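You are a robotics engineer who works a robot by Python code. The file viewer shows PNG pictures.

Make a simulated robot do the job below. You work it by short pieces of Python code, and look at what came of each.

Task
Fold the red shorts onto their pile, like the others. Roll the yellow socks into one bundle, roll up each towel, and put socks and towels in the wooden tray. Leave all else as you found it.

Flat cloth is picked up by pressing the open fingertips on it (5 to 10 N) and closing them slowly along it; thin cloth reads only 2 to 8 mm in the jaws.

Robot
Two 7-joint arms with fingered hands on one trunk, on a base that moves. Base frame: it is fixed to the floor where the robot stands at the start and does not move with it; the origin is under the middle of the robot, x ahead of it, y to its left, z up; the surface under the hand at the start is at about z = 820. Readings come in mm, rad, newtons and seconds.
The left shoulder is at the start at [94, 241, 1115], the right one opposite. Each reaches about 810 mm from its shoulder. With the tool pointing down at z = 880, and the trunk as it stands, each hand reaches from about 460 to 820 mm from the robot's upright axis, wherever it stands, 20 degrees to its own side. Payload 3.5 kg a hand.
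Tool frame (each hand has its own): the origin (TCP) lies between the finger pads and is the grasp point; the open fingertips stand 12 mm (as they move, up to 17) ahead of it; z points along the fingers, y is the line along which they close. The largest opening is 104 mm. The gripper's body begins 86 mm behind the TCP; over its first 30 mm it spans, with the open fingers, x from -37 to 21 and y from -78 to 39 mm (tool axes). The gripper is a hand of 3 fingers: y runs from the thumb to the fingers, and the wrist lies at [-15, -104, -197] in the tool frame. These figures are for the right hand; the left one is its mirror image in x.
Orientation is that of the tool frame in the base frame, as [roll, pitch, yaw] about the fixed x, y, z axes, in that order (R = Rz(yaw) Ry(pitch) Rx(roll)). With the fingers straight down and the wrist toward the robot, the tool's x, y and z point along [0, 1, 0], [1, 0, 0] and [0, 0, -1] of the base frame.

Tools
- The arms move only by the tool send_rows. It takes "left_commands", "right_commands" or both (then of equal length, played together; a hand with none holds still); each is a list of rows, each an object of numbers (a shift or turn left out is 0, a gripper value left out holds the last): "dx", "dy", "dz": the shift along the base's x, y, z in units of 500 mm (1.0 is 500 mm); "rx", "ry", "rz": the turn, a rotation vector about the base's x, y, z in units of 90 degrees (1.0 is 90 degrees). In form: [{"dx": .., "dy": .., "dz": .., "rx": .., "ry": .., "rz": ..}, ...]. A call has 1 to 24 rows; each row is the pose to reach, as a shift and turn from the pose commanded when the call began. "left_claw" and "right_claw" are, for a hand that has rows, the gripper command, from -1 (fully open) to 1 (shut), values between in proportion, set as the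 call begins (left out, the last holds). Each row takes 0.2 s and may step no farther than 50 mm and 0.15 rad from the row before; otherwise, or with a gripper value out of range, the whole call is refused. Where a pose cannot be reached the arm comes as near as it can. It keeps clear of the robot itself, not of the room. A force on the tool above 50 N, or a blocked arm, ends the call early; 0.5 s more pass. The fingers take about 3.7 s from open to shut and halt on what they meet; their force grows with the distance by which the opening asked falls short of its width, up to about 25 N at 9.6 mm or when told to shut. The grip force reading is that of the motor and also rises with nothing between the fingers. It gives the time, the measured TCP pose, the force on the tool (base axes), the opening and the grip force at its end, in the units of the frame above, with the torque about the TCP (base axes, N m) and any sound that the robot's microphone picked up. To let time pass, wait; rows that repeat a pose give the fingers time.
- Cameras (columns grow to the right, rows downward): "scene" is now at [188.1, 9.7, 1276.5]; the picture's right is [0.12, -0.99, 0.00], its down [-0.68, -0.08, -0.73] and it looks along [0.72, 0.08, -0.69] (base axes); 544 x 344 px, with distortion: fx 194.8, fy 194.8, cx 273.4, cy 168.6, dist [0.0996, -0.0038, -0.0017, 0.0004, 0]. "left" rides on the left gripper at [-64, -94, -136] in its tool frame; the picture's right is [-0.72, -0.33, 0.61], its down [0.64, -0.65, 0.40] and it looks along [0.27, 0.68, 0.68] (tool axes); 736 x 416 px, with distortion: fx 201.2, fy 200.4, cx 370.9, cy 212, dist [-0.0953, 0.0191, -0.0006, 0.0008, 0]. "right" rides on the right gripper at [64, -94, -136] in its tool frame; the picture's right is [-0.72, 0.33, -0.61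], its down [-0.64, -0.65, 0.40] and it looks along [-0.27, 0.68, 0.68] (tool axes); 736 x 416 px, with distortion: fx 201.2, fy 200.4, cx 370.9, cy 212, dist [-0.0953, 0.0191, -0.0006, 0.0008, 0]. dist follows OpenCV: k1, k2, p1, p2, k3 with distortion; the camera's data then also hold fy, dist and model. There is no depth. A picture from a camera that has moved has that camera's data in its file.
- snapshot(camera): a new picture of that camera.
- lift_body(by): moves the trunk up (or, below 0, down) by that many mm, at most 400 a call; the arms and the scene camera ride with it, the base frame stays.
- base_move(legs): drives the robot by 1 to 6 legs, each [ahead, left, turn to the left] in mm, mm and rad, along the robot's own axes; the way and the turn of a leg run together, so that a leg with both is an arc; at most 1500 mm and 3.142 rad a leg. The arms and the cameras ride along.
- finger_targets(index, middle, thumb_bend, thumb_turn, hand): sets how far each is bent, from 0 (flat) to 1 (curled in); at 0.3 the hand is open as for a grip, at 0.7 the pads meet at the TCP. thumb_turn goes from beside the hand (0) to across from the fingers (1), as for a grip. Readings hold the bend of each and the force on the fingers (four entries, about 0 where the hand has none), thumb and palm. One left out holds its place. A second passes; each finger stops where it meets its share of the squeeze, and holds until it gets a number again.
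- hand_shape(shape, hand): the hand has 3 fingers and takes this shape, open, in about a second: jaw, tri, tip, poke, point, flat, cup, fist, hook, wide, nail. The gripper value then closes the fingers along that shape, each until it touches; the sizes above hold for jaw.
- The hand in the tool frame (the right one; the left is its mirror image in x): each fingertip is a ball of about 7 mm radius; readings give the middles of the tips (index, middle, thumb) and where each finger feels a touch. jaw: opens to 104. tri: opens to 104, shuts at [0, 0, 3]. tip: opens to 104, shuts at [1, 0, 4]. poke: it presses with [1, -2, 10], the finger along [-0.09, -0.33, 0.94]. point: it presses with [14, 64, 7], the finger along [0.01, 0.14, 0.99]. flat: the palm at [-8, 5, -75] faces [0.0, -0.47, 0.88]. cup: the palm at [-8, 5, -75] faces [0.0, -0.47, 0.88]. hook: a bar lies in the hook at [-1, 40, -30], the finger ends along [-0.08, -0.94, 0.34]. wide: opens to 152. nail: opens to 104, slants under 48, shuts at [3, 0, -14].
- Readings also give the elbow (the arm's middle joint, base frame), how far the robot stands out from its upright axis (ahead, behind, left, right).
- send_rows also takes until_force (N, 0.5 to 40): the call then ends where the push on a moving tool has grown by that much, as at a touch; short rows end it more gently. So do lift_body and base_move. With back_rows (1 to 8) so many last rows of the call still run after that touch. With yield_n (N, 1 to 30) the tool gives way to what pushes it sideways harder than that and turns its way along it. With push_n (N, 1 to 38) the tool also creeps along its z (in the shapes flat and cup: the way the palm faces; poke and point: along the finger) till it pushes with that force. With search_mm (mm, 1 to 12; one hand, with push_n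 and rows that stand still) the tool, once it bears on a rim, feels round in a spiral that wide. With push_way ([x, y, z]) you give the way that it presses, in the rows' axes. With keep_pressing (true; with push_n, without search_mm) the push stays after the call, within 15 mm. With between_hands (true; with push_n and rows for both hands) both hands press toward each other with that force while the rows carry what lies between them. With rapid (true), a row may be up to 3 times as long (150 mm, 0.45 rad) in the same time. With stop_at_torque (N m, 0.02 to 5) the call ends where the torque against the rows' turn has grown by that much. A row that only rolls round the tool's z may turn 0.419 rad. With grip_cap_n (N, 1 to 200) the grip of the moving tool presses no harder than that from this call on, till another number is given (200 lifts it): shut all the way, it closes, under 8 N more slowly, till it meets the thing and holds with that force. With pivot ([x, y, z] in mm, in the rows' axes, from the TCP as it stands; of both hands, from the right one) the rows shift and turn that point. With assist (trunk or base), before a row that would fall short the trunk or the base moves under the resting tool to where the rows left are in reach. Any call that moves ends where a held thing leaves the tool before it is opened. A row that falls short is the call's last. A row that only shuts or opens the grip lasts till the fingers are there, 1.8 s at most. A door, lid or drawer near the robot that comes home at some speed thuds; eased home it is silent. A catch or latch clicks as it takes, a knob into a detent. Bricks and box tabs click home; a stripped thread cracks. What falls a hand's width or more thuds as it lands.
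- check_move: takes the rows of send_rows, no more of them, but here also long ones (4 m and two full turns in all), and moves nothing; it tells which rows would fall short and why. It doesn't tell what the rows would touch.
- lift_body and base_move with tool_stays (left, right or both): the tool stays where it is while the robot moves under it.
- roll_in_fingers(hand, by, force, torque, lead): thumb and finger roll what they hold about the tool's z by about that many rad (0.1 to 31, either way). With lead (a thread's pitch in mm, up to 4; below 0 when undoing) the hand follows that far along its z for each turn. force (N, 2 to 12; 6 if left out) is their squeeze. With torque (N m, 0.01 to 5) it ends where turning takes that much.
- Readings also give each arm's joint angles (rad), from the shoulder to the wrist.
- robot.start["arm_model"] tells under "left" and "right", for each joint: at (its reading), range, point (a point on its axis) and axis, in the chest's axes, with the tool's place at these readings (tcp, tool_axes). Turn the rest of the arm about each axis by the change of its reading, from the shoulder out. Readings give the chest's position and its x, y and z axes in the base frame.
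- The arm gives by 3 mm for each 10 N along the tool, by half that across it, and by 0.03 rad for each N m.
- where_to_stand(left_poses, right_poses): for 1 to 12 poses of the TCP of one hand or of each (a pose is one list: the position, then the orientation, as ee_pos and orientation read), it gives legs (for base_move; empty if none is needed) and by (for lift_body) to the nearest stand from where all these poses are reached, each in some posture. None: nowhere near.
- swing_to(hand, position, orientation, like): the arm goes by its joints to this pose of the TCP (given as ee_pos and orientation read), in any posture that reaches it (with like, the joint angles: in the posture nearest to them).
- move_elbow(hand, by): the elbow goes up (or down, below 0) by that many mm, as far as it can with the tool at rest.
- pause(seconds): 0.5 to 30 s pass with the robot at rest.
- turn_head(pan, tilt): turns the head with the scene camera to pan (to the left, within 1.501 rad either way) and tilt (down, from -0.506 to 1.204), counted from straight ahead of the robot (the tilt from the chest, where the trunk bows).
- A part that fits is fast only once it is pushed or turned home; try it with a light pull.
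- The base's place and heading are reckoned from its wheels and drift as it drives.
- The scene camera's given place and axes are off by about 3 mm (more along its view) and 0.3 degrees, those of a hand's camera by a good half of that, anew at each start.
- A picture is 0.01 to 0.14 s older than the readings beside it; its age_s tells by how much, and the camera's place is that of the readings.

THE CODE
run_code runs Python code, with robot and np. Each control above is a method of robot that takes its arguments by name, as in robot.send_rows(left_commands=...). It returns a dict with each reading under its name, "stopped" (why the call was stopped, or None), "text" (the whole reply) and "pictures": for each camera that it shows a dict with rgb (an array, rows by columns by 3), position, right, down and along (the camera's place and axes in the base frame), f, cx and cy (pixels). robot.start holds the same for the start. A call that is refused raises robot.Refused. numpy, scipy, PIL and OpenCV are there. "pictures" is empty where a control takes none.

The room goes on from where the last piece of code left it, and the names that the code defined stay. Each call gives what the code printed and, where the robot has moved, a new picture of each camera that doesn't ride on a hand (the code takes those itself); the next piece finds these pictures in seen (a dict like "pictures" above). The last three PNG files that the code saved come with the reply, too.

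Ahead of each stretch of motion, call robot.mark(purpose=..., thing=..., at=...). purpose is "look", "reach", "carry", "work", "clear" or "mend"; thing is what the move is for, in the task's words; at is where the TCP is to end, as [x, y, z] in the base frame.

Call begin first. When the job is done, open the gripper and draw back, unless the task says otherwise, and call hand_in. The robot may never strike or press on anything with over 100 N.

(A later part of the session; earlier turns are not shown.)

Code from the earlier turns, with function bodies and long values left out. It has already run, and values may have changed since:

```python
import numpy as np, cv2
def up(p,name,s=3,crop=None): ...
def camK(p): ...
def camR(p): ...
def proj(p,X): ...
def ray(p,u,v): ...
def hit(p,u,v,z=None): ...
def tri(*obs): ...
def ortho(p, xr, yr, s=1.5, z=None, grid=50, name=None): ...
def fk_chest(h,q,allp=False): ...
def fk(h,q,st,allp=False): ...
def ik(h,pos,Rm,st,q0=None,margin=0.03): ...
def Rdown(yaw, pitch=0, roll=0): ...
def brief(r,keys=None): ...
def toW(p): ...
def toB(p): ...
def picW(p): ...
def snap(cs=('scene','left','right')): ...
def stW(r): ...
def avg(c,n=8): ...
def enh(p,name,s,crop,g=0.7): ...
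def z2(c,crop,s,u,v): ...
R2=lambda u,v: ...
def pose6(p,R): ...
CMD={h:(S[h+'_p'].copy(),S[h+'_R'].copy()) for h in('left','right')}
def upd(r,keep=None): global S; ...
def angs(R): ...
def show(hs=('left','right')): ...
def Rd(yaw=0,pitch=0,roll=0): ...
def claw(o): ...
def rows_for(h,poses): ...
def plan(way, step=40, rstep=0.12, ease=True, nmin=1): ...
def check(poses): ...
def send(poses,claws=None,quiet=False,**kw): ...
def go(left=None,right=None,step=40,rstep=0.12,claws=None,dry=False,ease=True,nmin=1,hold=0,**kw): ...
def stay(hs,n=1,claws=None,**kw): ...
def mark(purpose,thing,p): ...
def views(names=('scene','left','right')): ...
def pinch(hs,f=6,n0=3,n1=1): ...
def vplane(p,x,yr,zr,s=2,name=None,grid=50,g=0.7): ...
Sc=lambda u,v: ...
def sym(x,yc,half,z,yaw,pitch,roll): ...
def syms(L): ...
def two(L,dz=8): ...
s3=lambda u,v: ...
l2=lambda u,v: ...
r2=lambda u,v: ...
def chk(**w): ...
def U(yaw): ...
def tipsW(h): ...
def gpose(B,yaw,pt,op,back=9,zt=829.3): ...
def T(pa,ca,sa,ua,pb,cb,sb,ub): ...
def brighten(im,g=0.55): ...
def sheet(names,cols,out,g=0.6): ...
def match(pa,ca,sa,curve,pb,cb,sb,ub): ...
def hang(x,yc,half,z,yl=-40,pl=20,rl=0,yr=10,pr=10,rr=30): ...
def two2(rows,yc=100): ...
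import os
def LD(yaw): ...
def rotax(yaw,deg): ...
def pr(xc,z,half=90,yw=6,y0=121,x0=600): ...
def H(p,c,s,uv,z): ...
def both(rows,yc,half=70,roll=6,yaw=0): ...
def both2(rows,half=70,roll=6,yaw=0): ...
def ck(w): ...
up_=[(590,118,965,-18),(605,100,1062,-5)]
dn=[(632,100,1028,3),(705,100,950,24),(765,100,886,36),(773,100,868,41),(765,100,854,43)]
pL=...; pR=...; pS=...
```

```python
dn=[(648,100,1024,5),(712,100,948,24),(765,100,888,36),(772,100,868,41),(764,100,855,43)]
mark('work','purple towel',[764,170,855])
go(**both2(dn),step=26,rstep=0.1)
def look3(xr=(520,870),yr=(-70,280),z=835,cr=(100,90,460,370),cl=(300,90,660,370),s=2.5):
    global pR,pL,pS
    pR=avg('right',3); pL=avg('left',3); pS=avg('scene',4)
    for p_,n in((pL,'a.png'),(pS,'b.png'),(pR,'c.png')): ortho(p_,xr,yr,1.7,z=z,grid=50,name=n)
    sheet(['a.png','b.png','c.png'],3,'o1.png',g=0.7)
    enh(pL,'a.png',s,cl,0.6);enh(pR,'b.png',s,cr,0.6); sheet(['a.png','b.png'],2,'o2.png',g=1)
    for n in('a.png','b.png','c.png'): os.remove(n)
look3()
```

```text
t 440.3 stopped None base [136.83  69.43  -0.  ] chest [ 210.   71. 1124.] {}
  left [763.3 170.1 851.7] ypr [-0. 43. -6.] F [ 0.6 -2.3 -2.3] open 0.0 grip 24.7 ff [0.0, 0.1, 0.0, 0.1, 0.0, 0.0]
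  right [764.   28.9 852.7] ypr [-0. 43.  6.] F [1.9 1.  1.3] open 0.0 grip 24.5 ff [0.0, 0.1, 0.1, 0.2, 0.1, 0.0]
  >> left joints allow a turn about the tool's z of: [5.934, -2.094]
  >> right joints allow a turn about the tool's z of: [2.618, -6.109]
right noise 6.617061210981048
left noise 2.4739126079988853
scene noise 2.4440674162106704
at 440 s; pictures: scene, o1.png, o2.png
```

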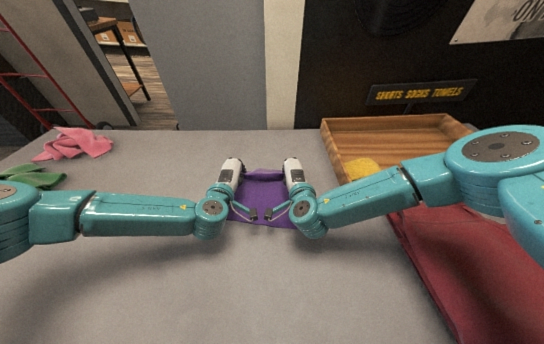

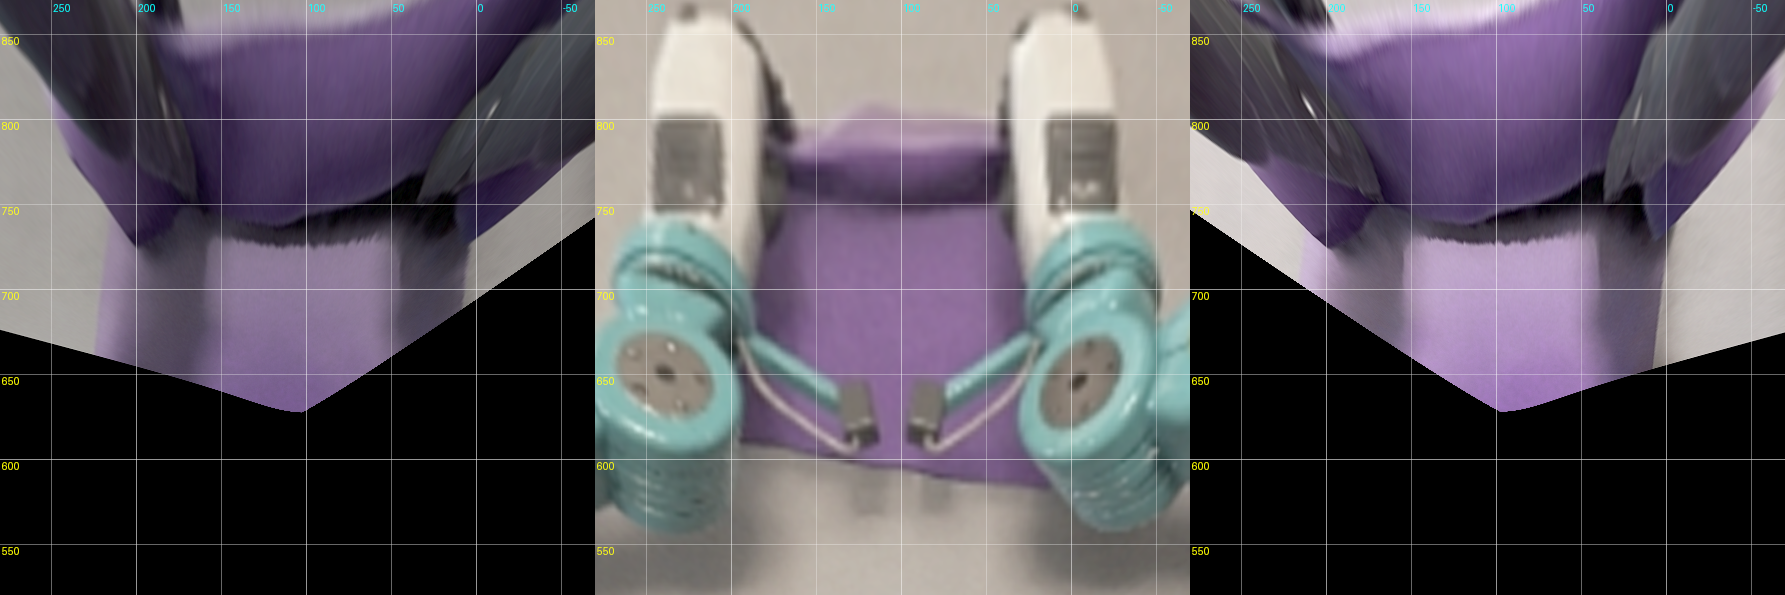

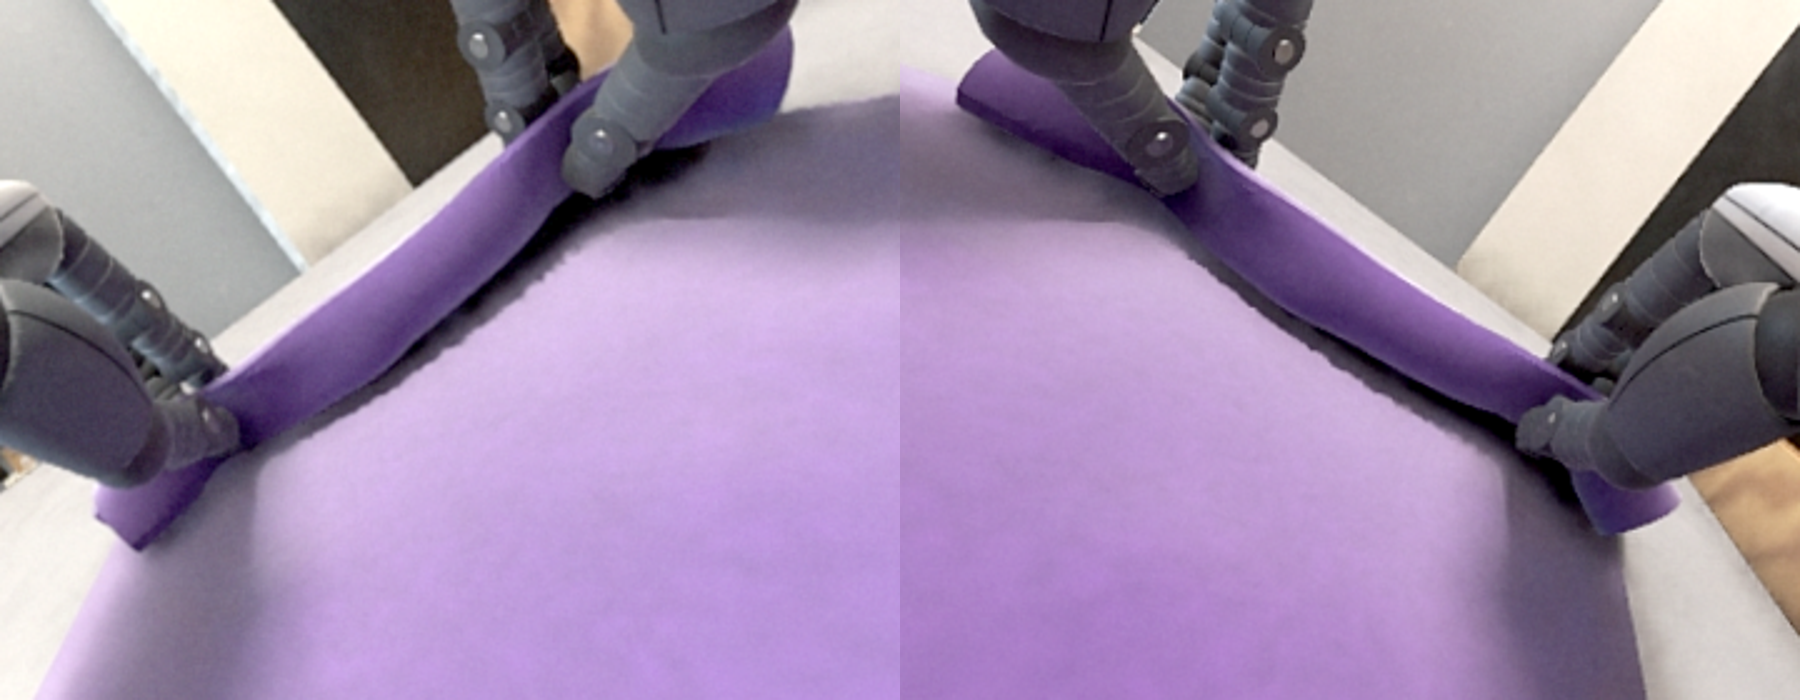

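```python
wl=[(np.array([746,171,852.]),Rd(-3,45,-6))]; wr=[(np.array([732,33,852.]),Rd(-3,45,6))]
mark('work','purple towel',wl[0][0])
go(left=wl,right=wr,step=10)
look3()
```

```text
t 441.8 stopped None base [136.83  69.43  -0.  ] chest [ 210.   71. 1123.] {}
  left [745.6 171.5 849.5] ypr [-3. 45. -6.] F [ 0.3 -2.5 -1.4] open 0.0 grip 25.0 ff [0.1, 0.0, 0.0, 0.1, 0.1, 0.1]
  right [731.9  32.3 849.1] ypr [-3. 45.  7.] F [ 2.6 -0.3  1.1] open 0.0 grip 25.7 ff [0.1, 0.0, 0.0, 0.1, 0.0, 0.1]
  >> left joints allow a turn about the tool's z of: [5.76, -1.92]
  >> right joints allow a turn about the tool's z of: [1.396, -6.109]
right noise 2.4850957183667783
left noise 1.9975917990523968
scene noise 2.439922480620155
at 442 s; pictures: scene, o1.png, o2.png
```

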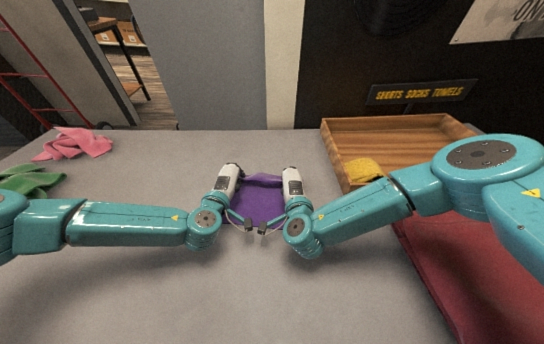

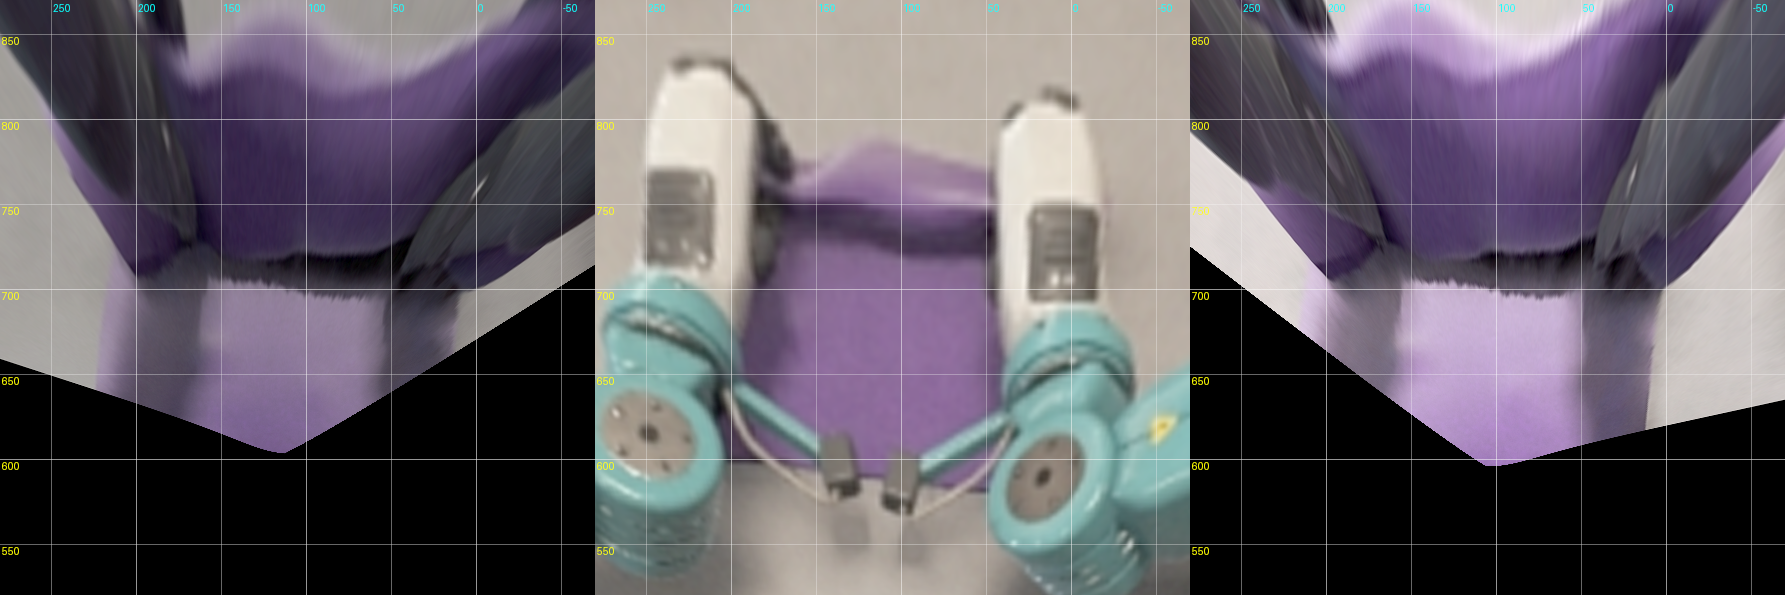

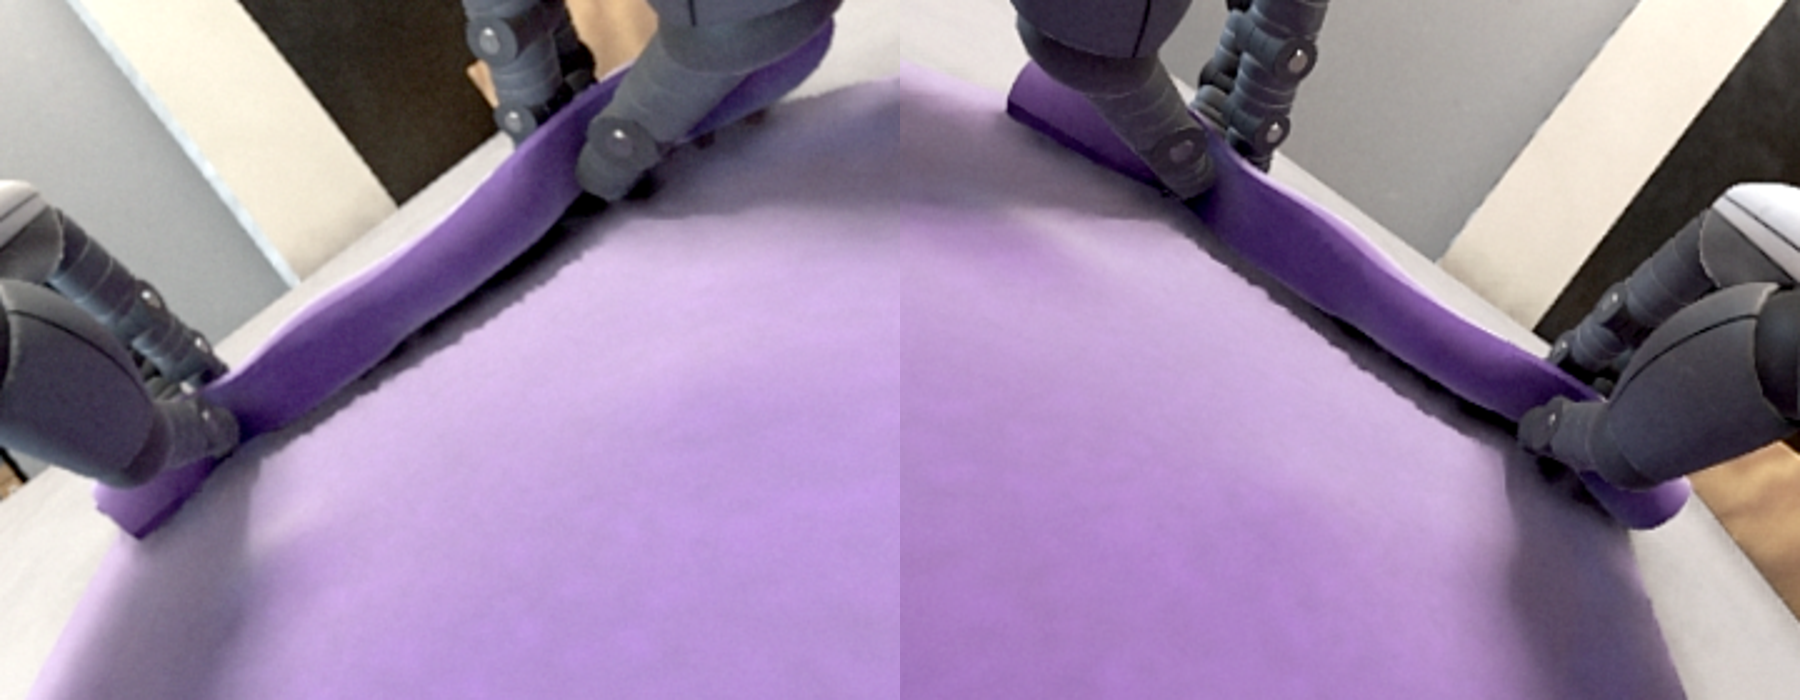

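```python
pl,Rl=CMD['left']
mark('clear','purple towel',[715,172,895])
go(left=[(pl+[-2,0,4],Rl)],claws={'left':22},hold=1,quiet=True)
go(left=[(pl+[-22,1,7],Rl),(pl+[-42,2,16],Rd(-3,42,-6)),(pl+[-40,2,45],Rd(-4,28,-6))],step=16)
look3()
```

```text
t 444.3 stopped None base [136.83  69.43  -0.  ] chest [ 210.   71. 1123.] {}
  left [705.2 173.7 893.7] ypr [-4. 28. -6.] F [ 0.7 -0.5 -1.3] open 24.0 grip 0.1 ff [0.0, 0.0, 0.0, 0.0, 0.0, 0.0]
  >> left joints allow a turn about the tool's z of: [6.109, -1.571]
right noise 7.69680619425864
left noise 11.101226092182275
scene noise 2.4405708504331964
at 444 s; pictures: scene, o1.png, o2.png
```

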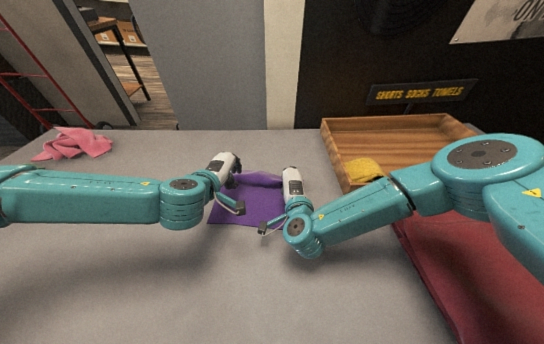

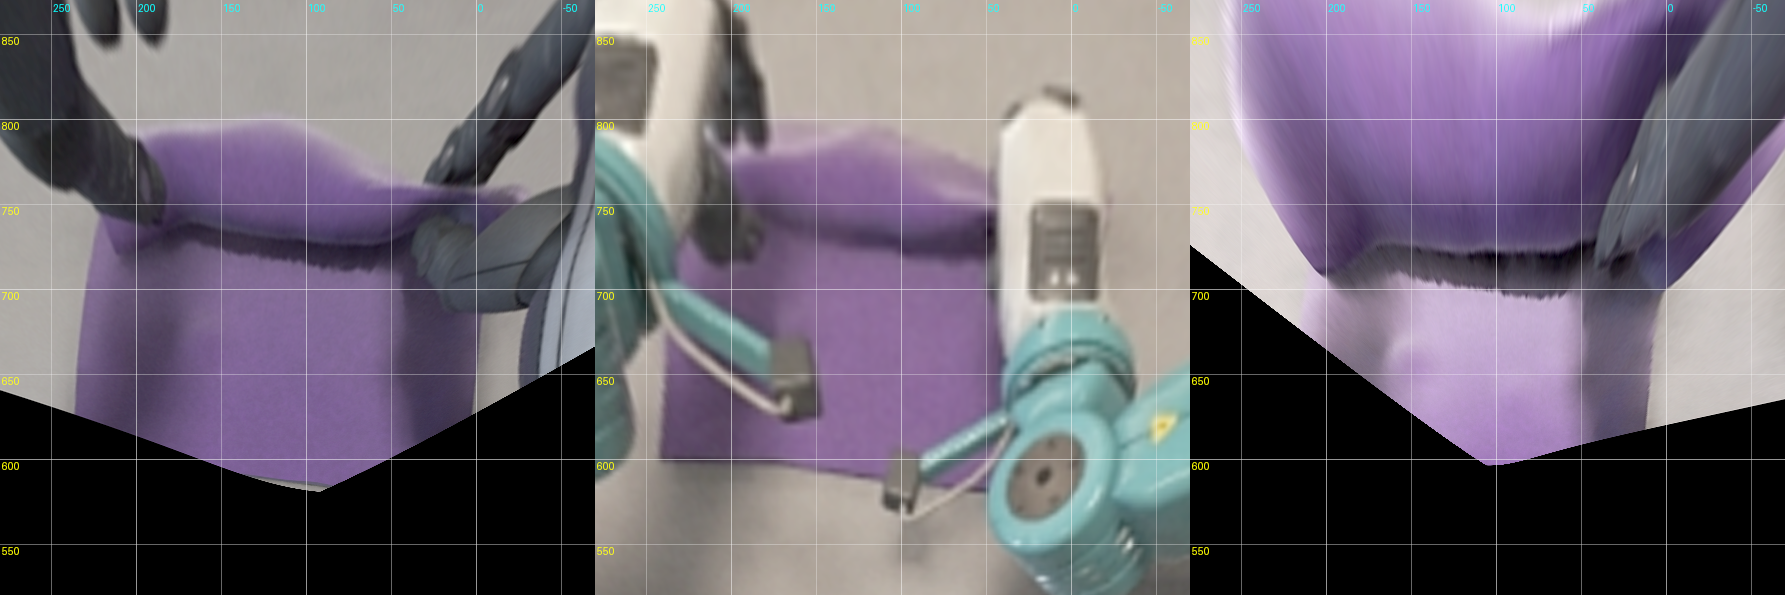

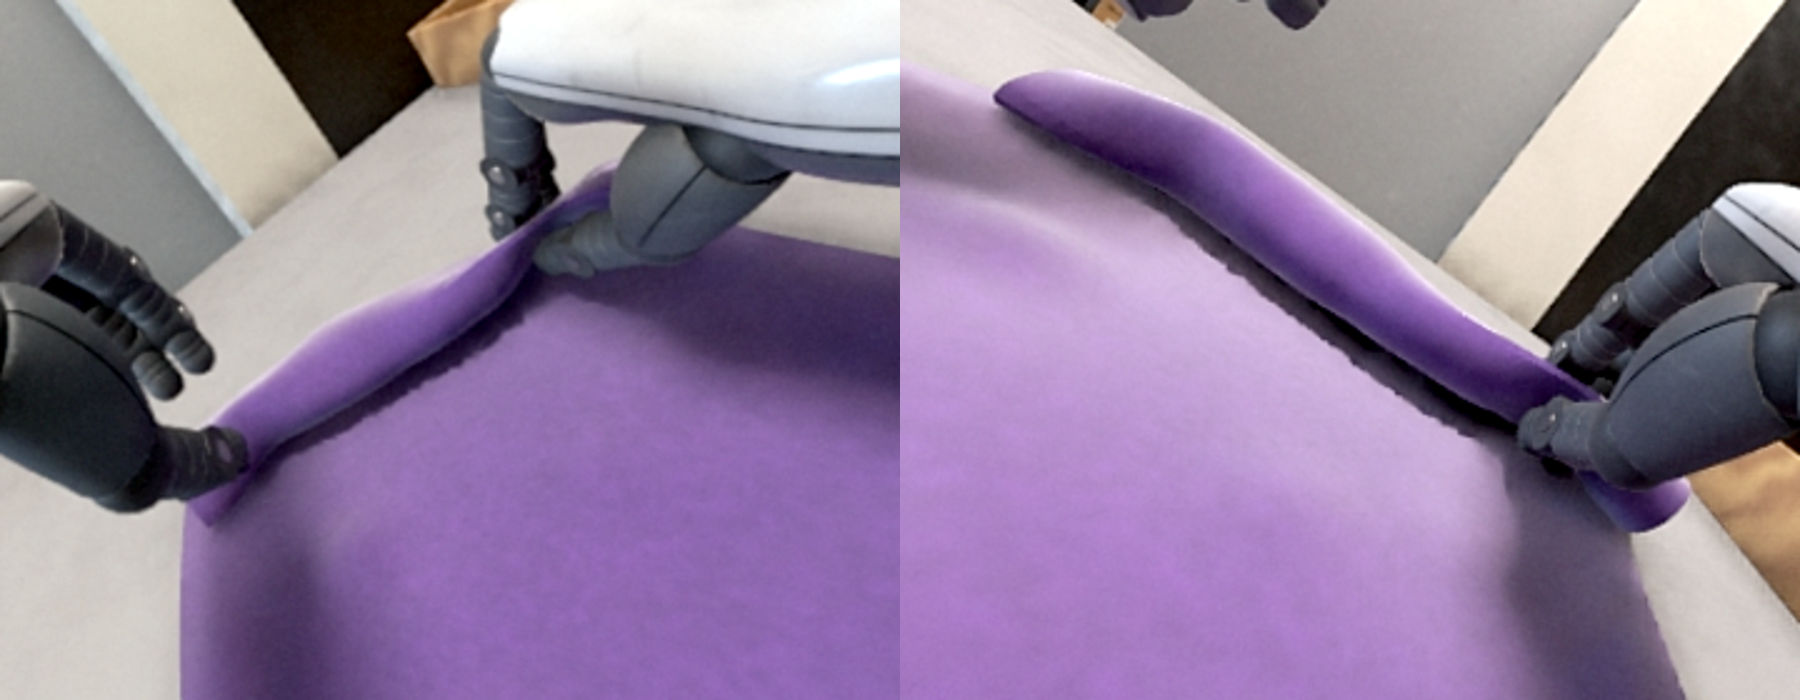

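```python
pr_,Rr=CMD['right']
mark('clear','purple towel',pr_+[-42,2,16])
go(right=[(pr_+[-2,0,4],Rr)],claws={'right':22},hold=1,quiet=True)
go(right=[(pr_+[-22,1,7],Rr),(pr_+[-42,3,18],Rd(-3,42,6))],step=18,quiet=True)
c=np.array([629,116,866.])
w=both2([(660,112,885,20),(629,116,866,2)],yaw=-6)
print(ck(w))
mark('mend','purple towel',w['left'][-1][0])
go(**w,step=25,claws={'left':36,'right':36})
look3(z=827)
```

```text
every row is in reach
t 448.6 stopped None base [136.83  69.43  -0.  ] chest [ 210.   71. 1122.] {}
  left [636.  186.3 862.3] ypr [-6.  2. -6.] F [1.3 0.2 0.4] open 35.9 grip 0.1 ff [0.0, 0.0, 0.1, 0.1, 0.1, 0.1]
  right [621.5  45.1 863. ] ypr [-6.  2.  6.] F [ 0.4 -0.   0.2] open 35.9 grip 0.1 ff [0.0, 0.0, 0.0, 0.0, 0.0, 0.0]
  >> left joints allow a turn about the tool's z of: [0.698, -1.745]
  >> right joints allow a turn about the tool's z of: [1.396, -1.222]
right noise 3.5863751567725752
left noise 4.988864792363434
scene noise 2.4456687471500227
at 449 s; pictures: scene, o1.png, o2.png
```

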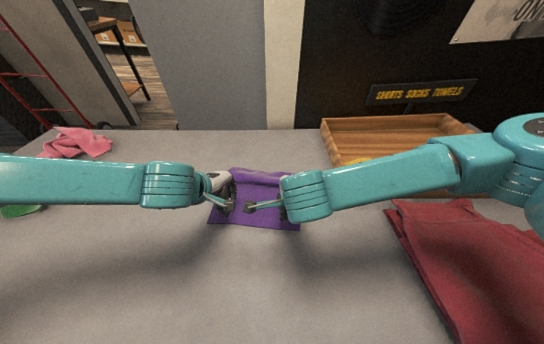

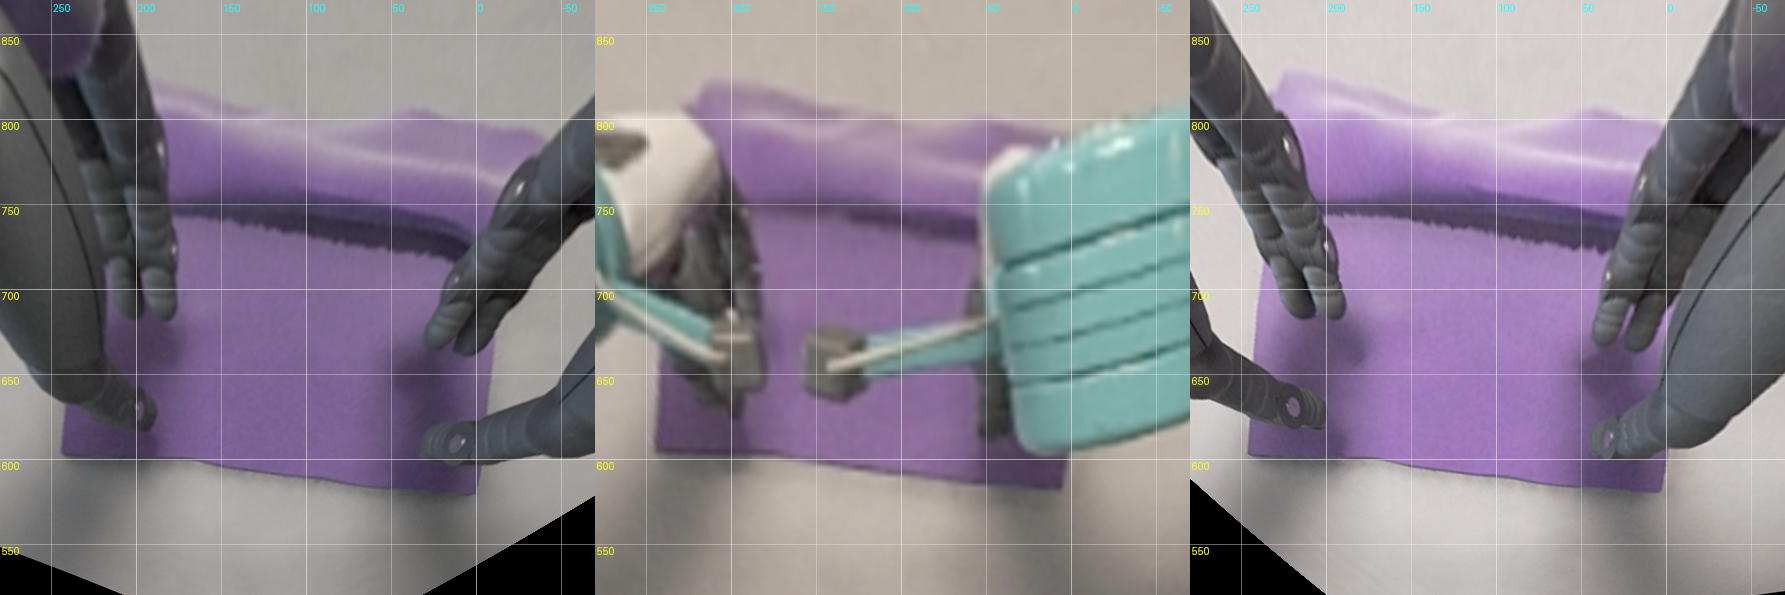

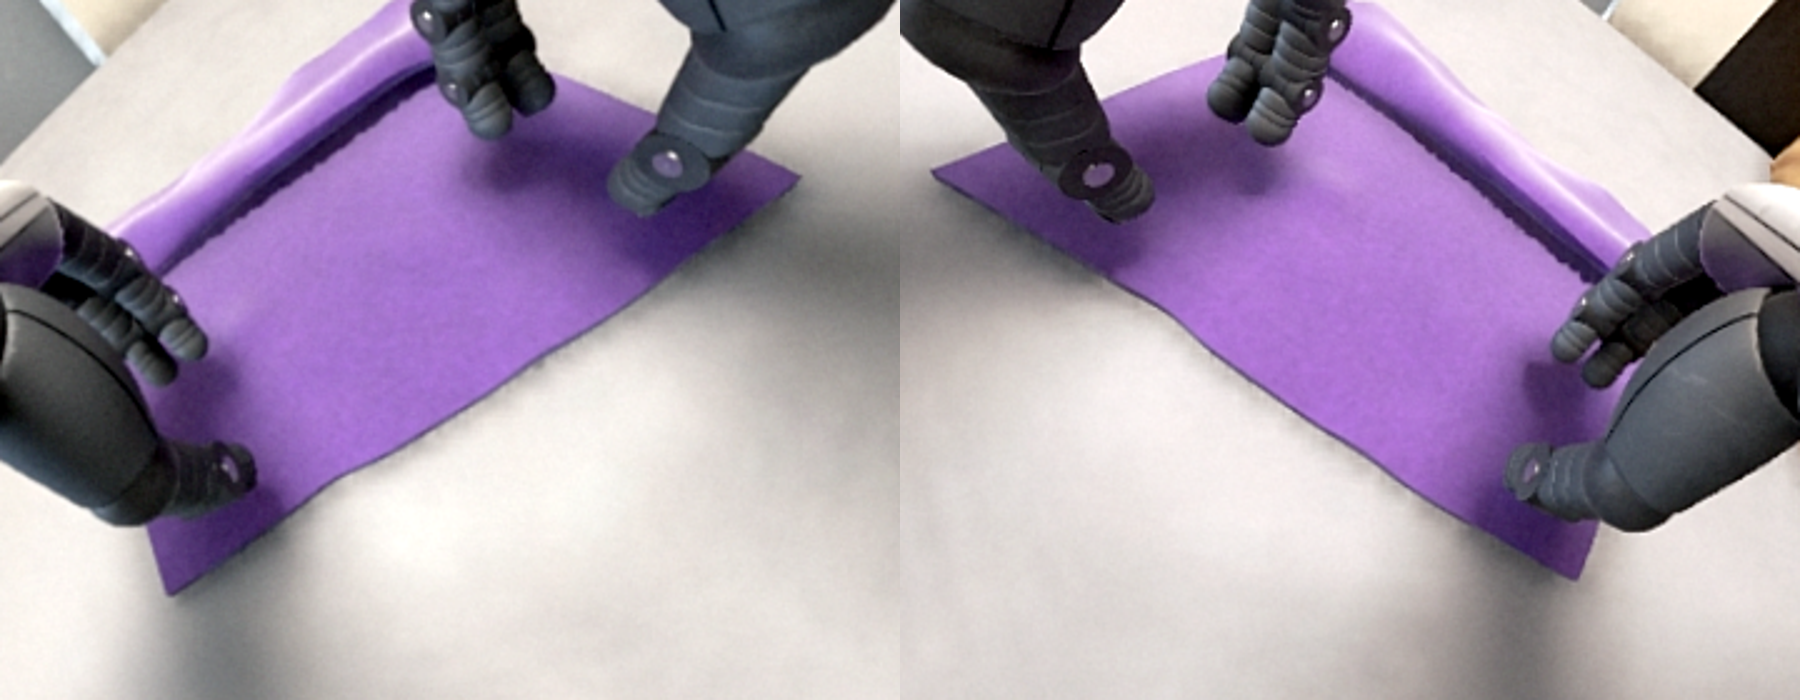

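```python
gl=np.array([641,187,826.]); gr=np.array([624,48,826.])
mark('reach','purple towel',gl)
go(left=[(gl+[0,0,20],Rd(-6,0,-5))],right=[(gr+[0,0,20],Rd(-6,0,5))],step=18,quiet=True)
go(left=[(gl,None)],right=[(gr,None)],step=5,ease=False,until_force=4,quiet=True)
mark('work','purple towel',gl)
pinch(['left','right'],f=7)
up_=[(628,117,880,-3),(595,105,1000,-8),(548,95,1122,-10)]
w=both2(up_,yaw=0,half=69.5,roll=5.5)
w['left'][0]=(np.array([637,187,880.]),Rd(-5,-3,-5)); w['right'][0]=(np.array([621,48,880.]),Rd(-5,-3,5))
print(ck(w))
look3(z=827)
```

```text
t 454.6 stopped None base [136.83  69.43  -0.  ] chest [ 209.   71. 1124.] {}
  left [639.8 186.8 834.6] ypr [-6.  0. -5.] F [-0.5 -1.6  6.4] open 0.0 grip 25.1 ff [0.1, 0.1, 0.0, 0.0, 0.0, 0.1]
  right [623.3  47.2 835.2] ypr [-6. -0.  5.] F [-1.6  0.9  6.6] open 0.0 grip 25.2 ff [0.0, 0.1, 0.1, 0.0, 0.0, 0.0]
  >> left joints allow a turn about the tool's z of: [0.698, -1.92]
  >> right joints allow a turn about the tool's z of: [1.571, -1.222]
every row is in reach
right noise 3.347258875069677
left noise 4.782320190565775
scene noise 2.439858356133151
at 455 s; pictures: scene, o1.png, o2.png
```

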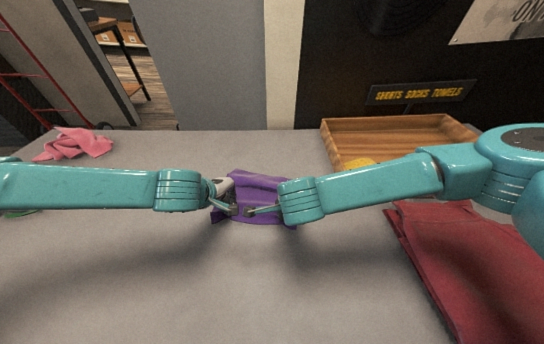

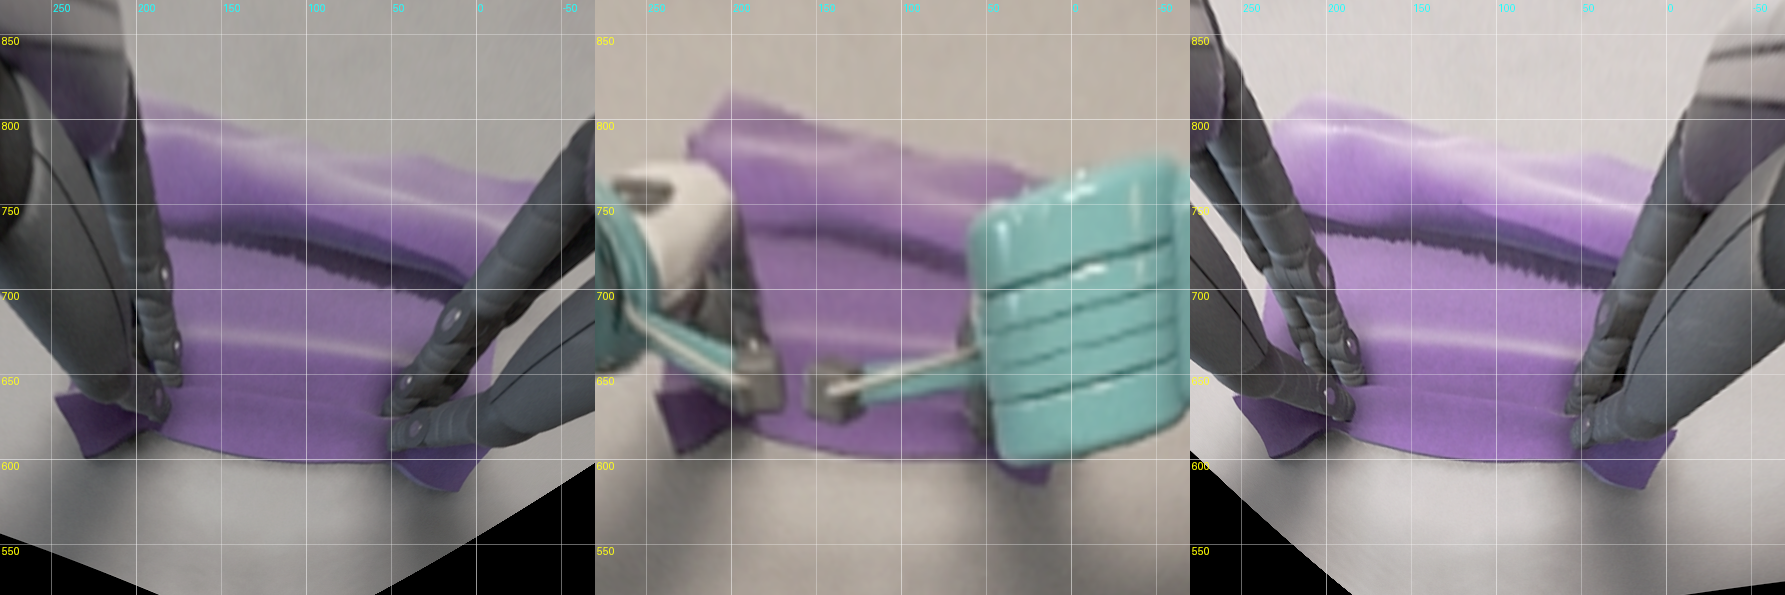

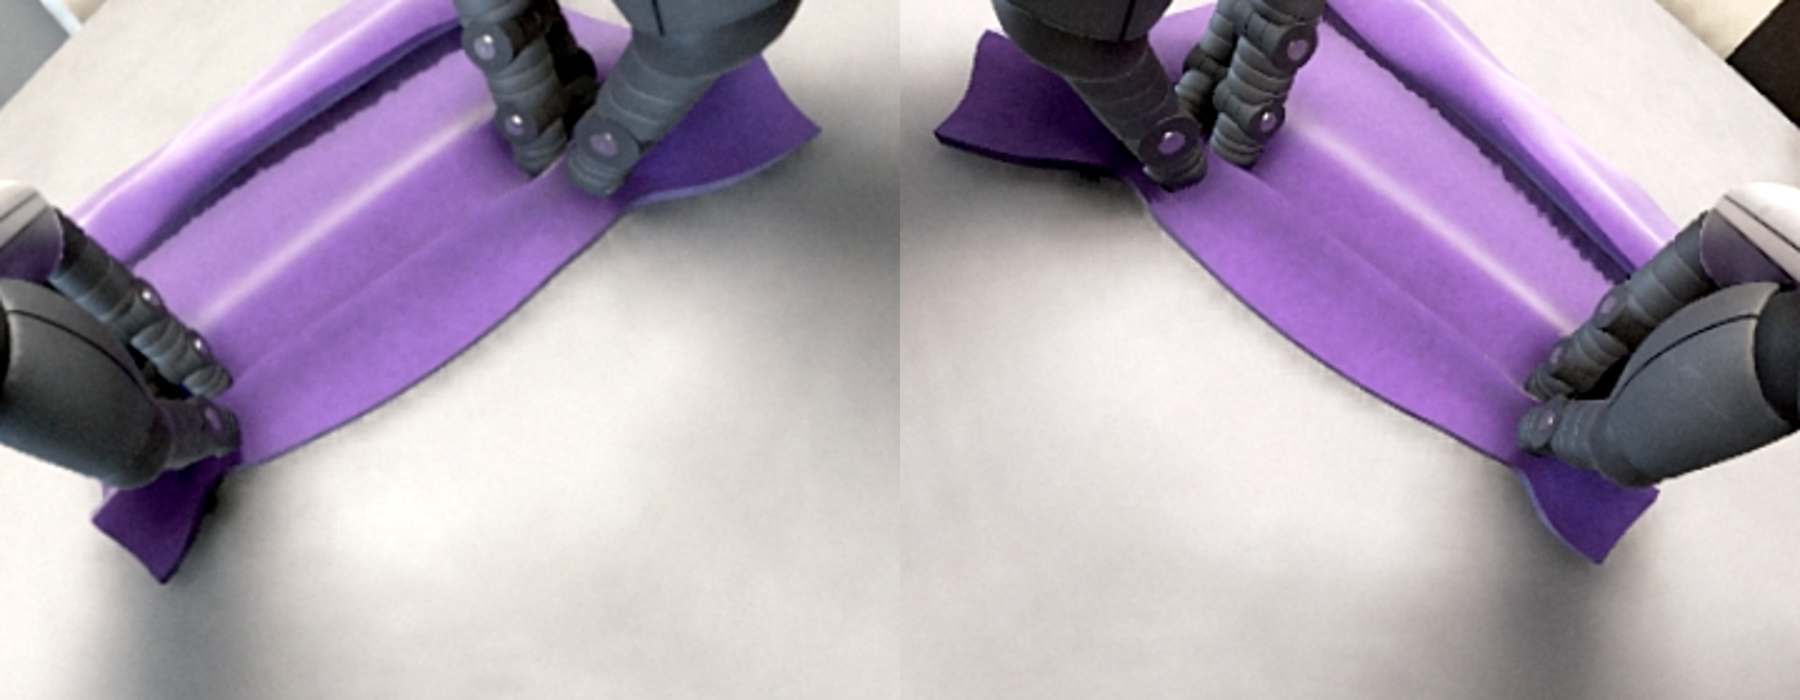

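```python
mark('mend','purple towel',w['left'][-1][0])
go(**w,step=35)
pR=avg('right',3); pL=avg('left',3); pS=avg('scene',4)
enh(pL,'a.png',2.5,(300,90,660,400),0.6);enh(pR,'b.png',2.5,(100,90,460,400),0.6); sheet(['a.png','b.png'],2,'o2.png',g=1); enh(pS,'s.png',4,(160,90,380,290),0.6)
```

```text
t 457.1 stopped None base [136.83  69.43  -0.  ] chest [ 210.   71. 1124.] {}
  left [ 548.   164.9 1118.7] ypr [  0. -10.  -5.] F [ 0.2 -0.2  0.2] open 0.0 grip 24.8 ff [0.0, 0.0, 0.0, 0.1, 0.0, 0.1]
  right [ 549.    25.6 1118.8] ypr [ -0. -10.   6.] F [-0.2  0.2 -0.4] open 0.0 grip 24.9 ff [0.0, 0.0, 0.0, 0.0, 0.0, 0.0]
  >> left joints allow a turn about the tool's z of: [2.967, -2.094]
  >> right joints allow a turn about the tool's z of: [1.92, -3.142]
right noise 3.3093699919871793
left noise 2.0198219324832776
scene noise 2.5335050444596443
at 458 s; pictures: scene, b.png, o2.png, s.png
```

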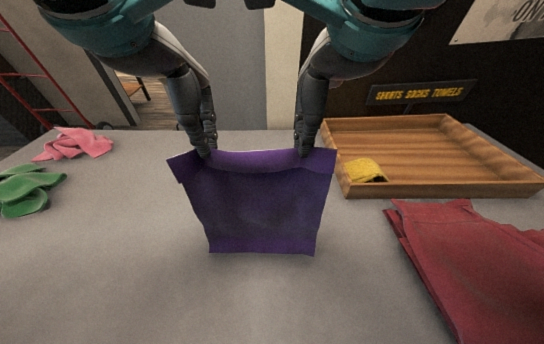

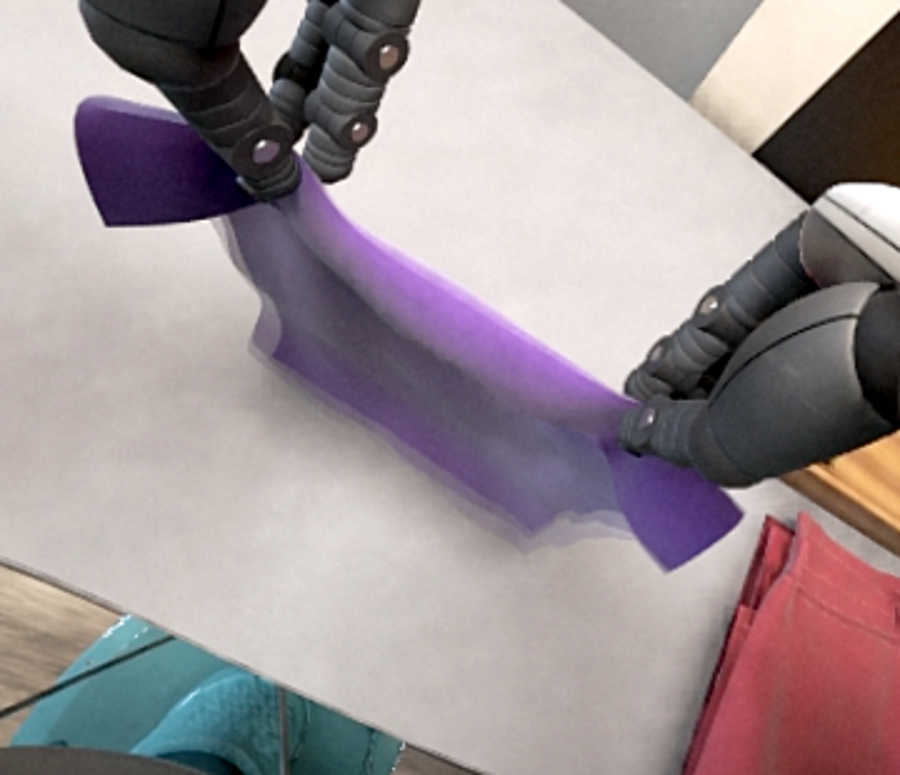

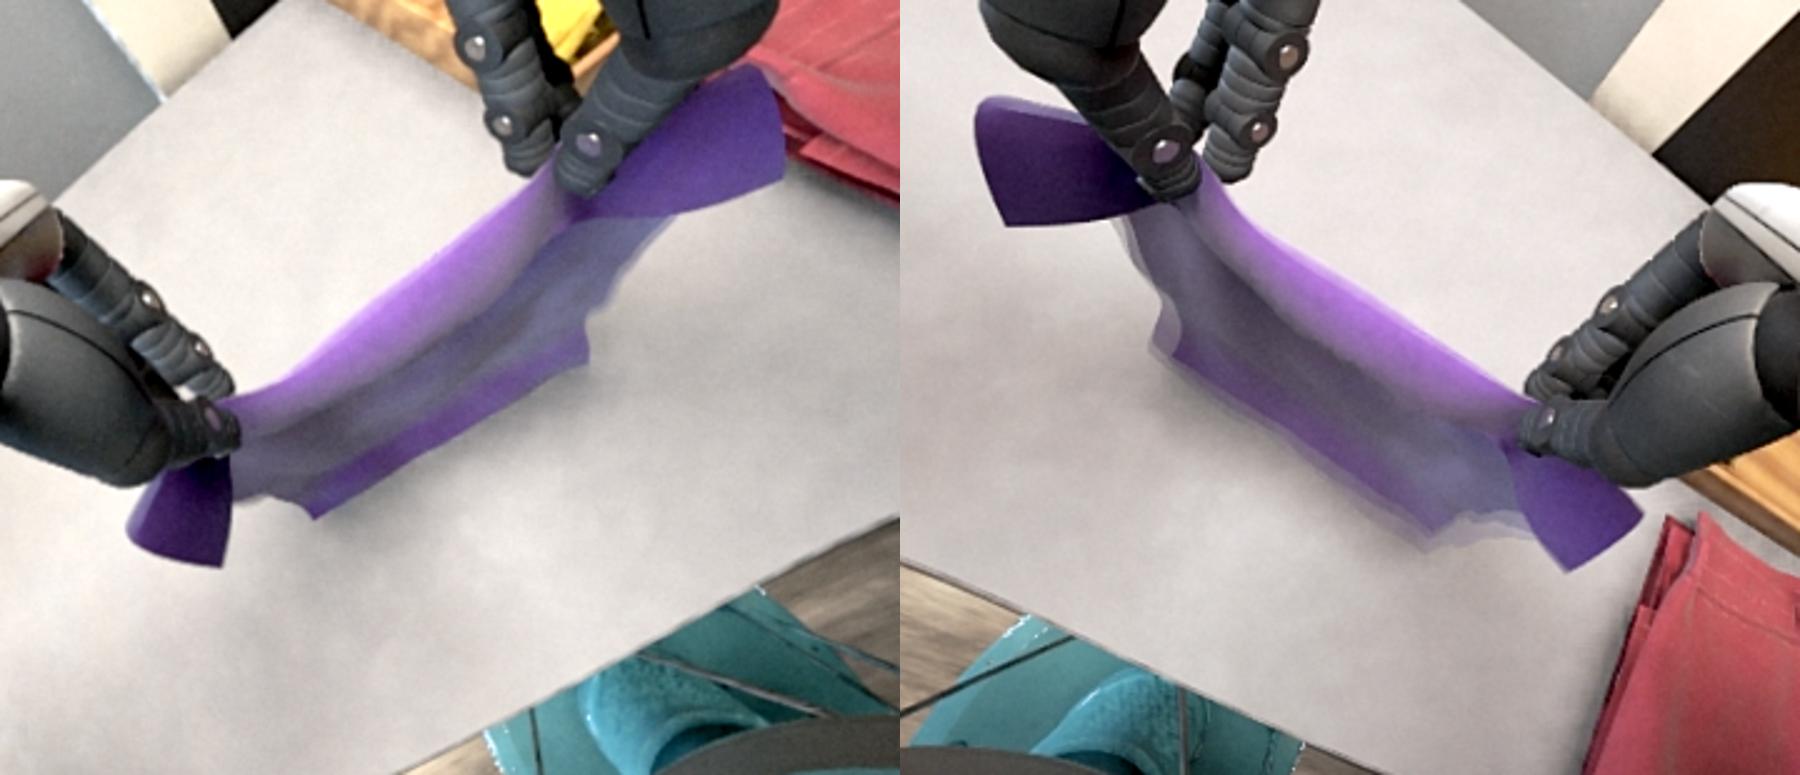

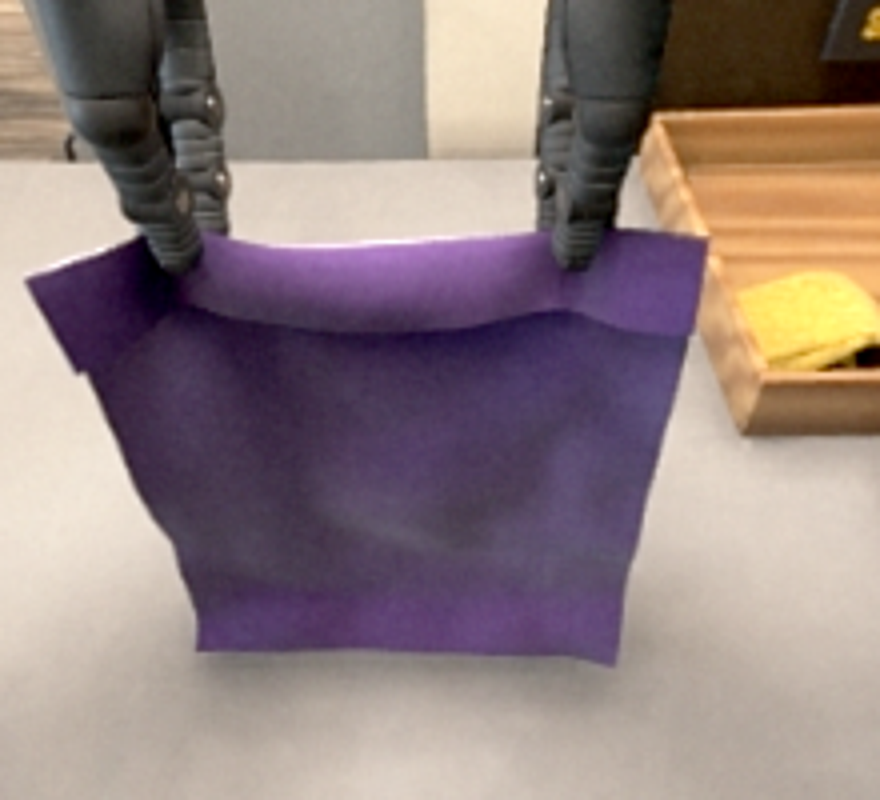

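```python
dn=[(592,97,1083,-2),(682,100,975,20),(762,100,888,36),(782,100,862,42),(778,100,853,44),(760,100,852,45),(736,100,852,45)]
w=both2(dn,half=69.5,roll=5.5); print(ck(w))
mark('work','purple towel',w['left'][-1][0])
go(**both2(dn[:4],half=69.5,roll=5.5),step=30,rstep=0.1,quiet=True)
go(**both2(dn[4:],half=69.5,roll=5.5),step=12,rstep=0.1)
look3(xr=(500,850))
```

```text
every row is in reach
t 463.3 stopped None base [136.83  69.43  -0.  ] chest [ 210.   71. 1124.] {}
  left [736.2 169.6 848.5] ypr [ 0. 44. -5.] F [ 0.3 -0.9 -2.2] open 0.0 grip 25.1 ff [0.0, 0.0, 0.1, 0.0, 0.0, 0.0]
  right [736.6  30.4 848.9] ypr [-0. 45.  6.] F [ 2.4 -1.   0.8] open 0.0 grip 25.2 ff [0.0, 0.0, 0.1, 0.0, 0.0, 0.0]
  >> left joints allow a turn about the tool's z of: [5.76, -1.571]
  >> right joints allow a turn about the tool's z of: [1.571, -5.934]
right noise 7.36800620122631
left noise 1.904161876393534
scene noise 2.4415736861605106
at 463 s; pictures: scene, o1.png, o2.png
```

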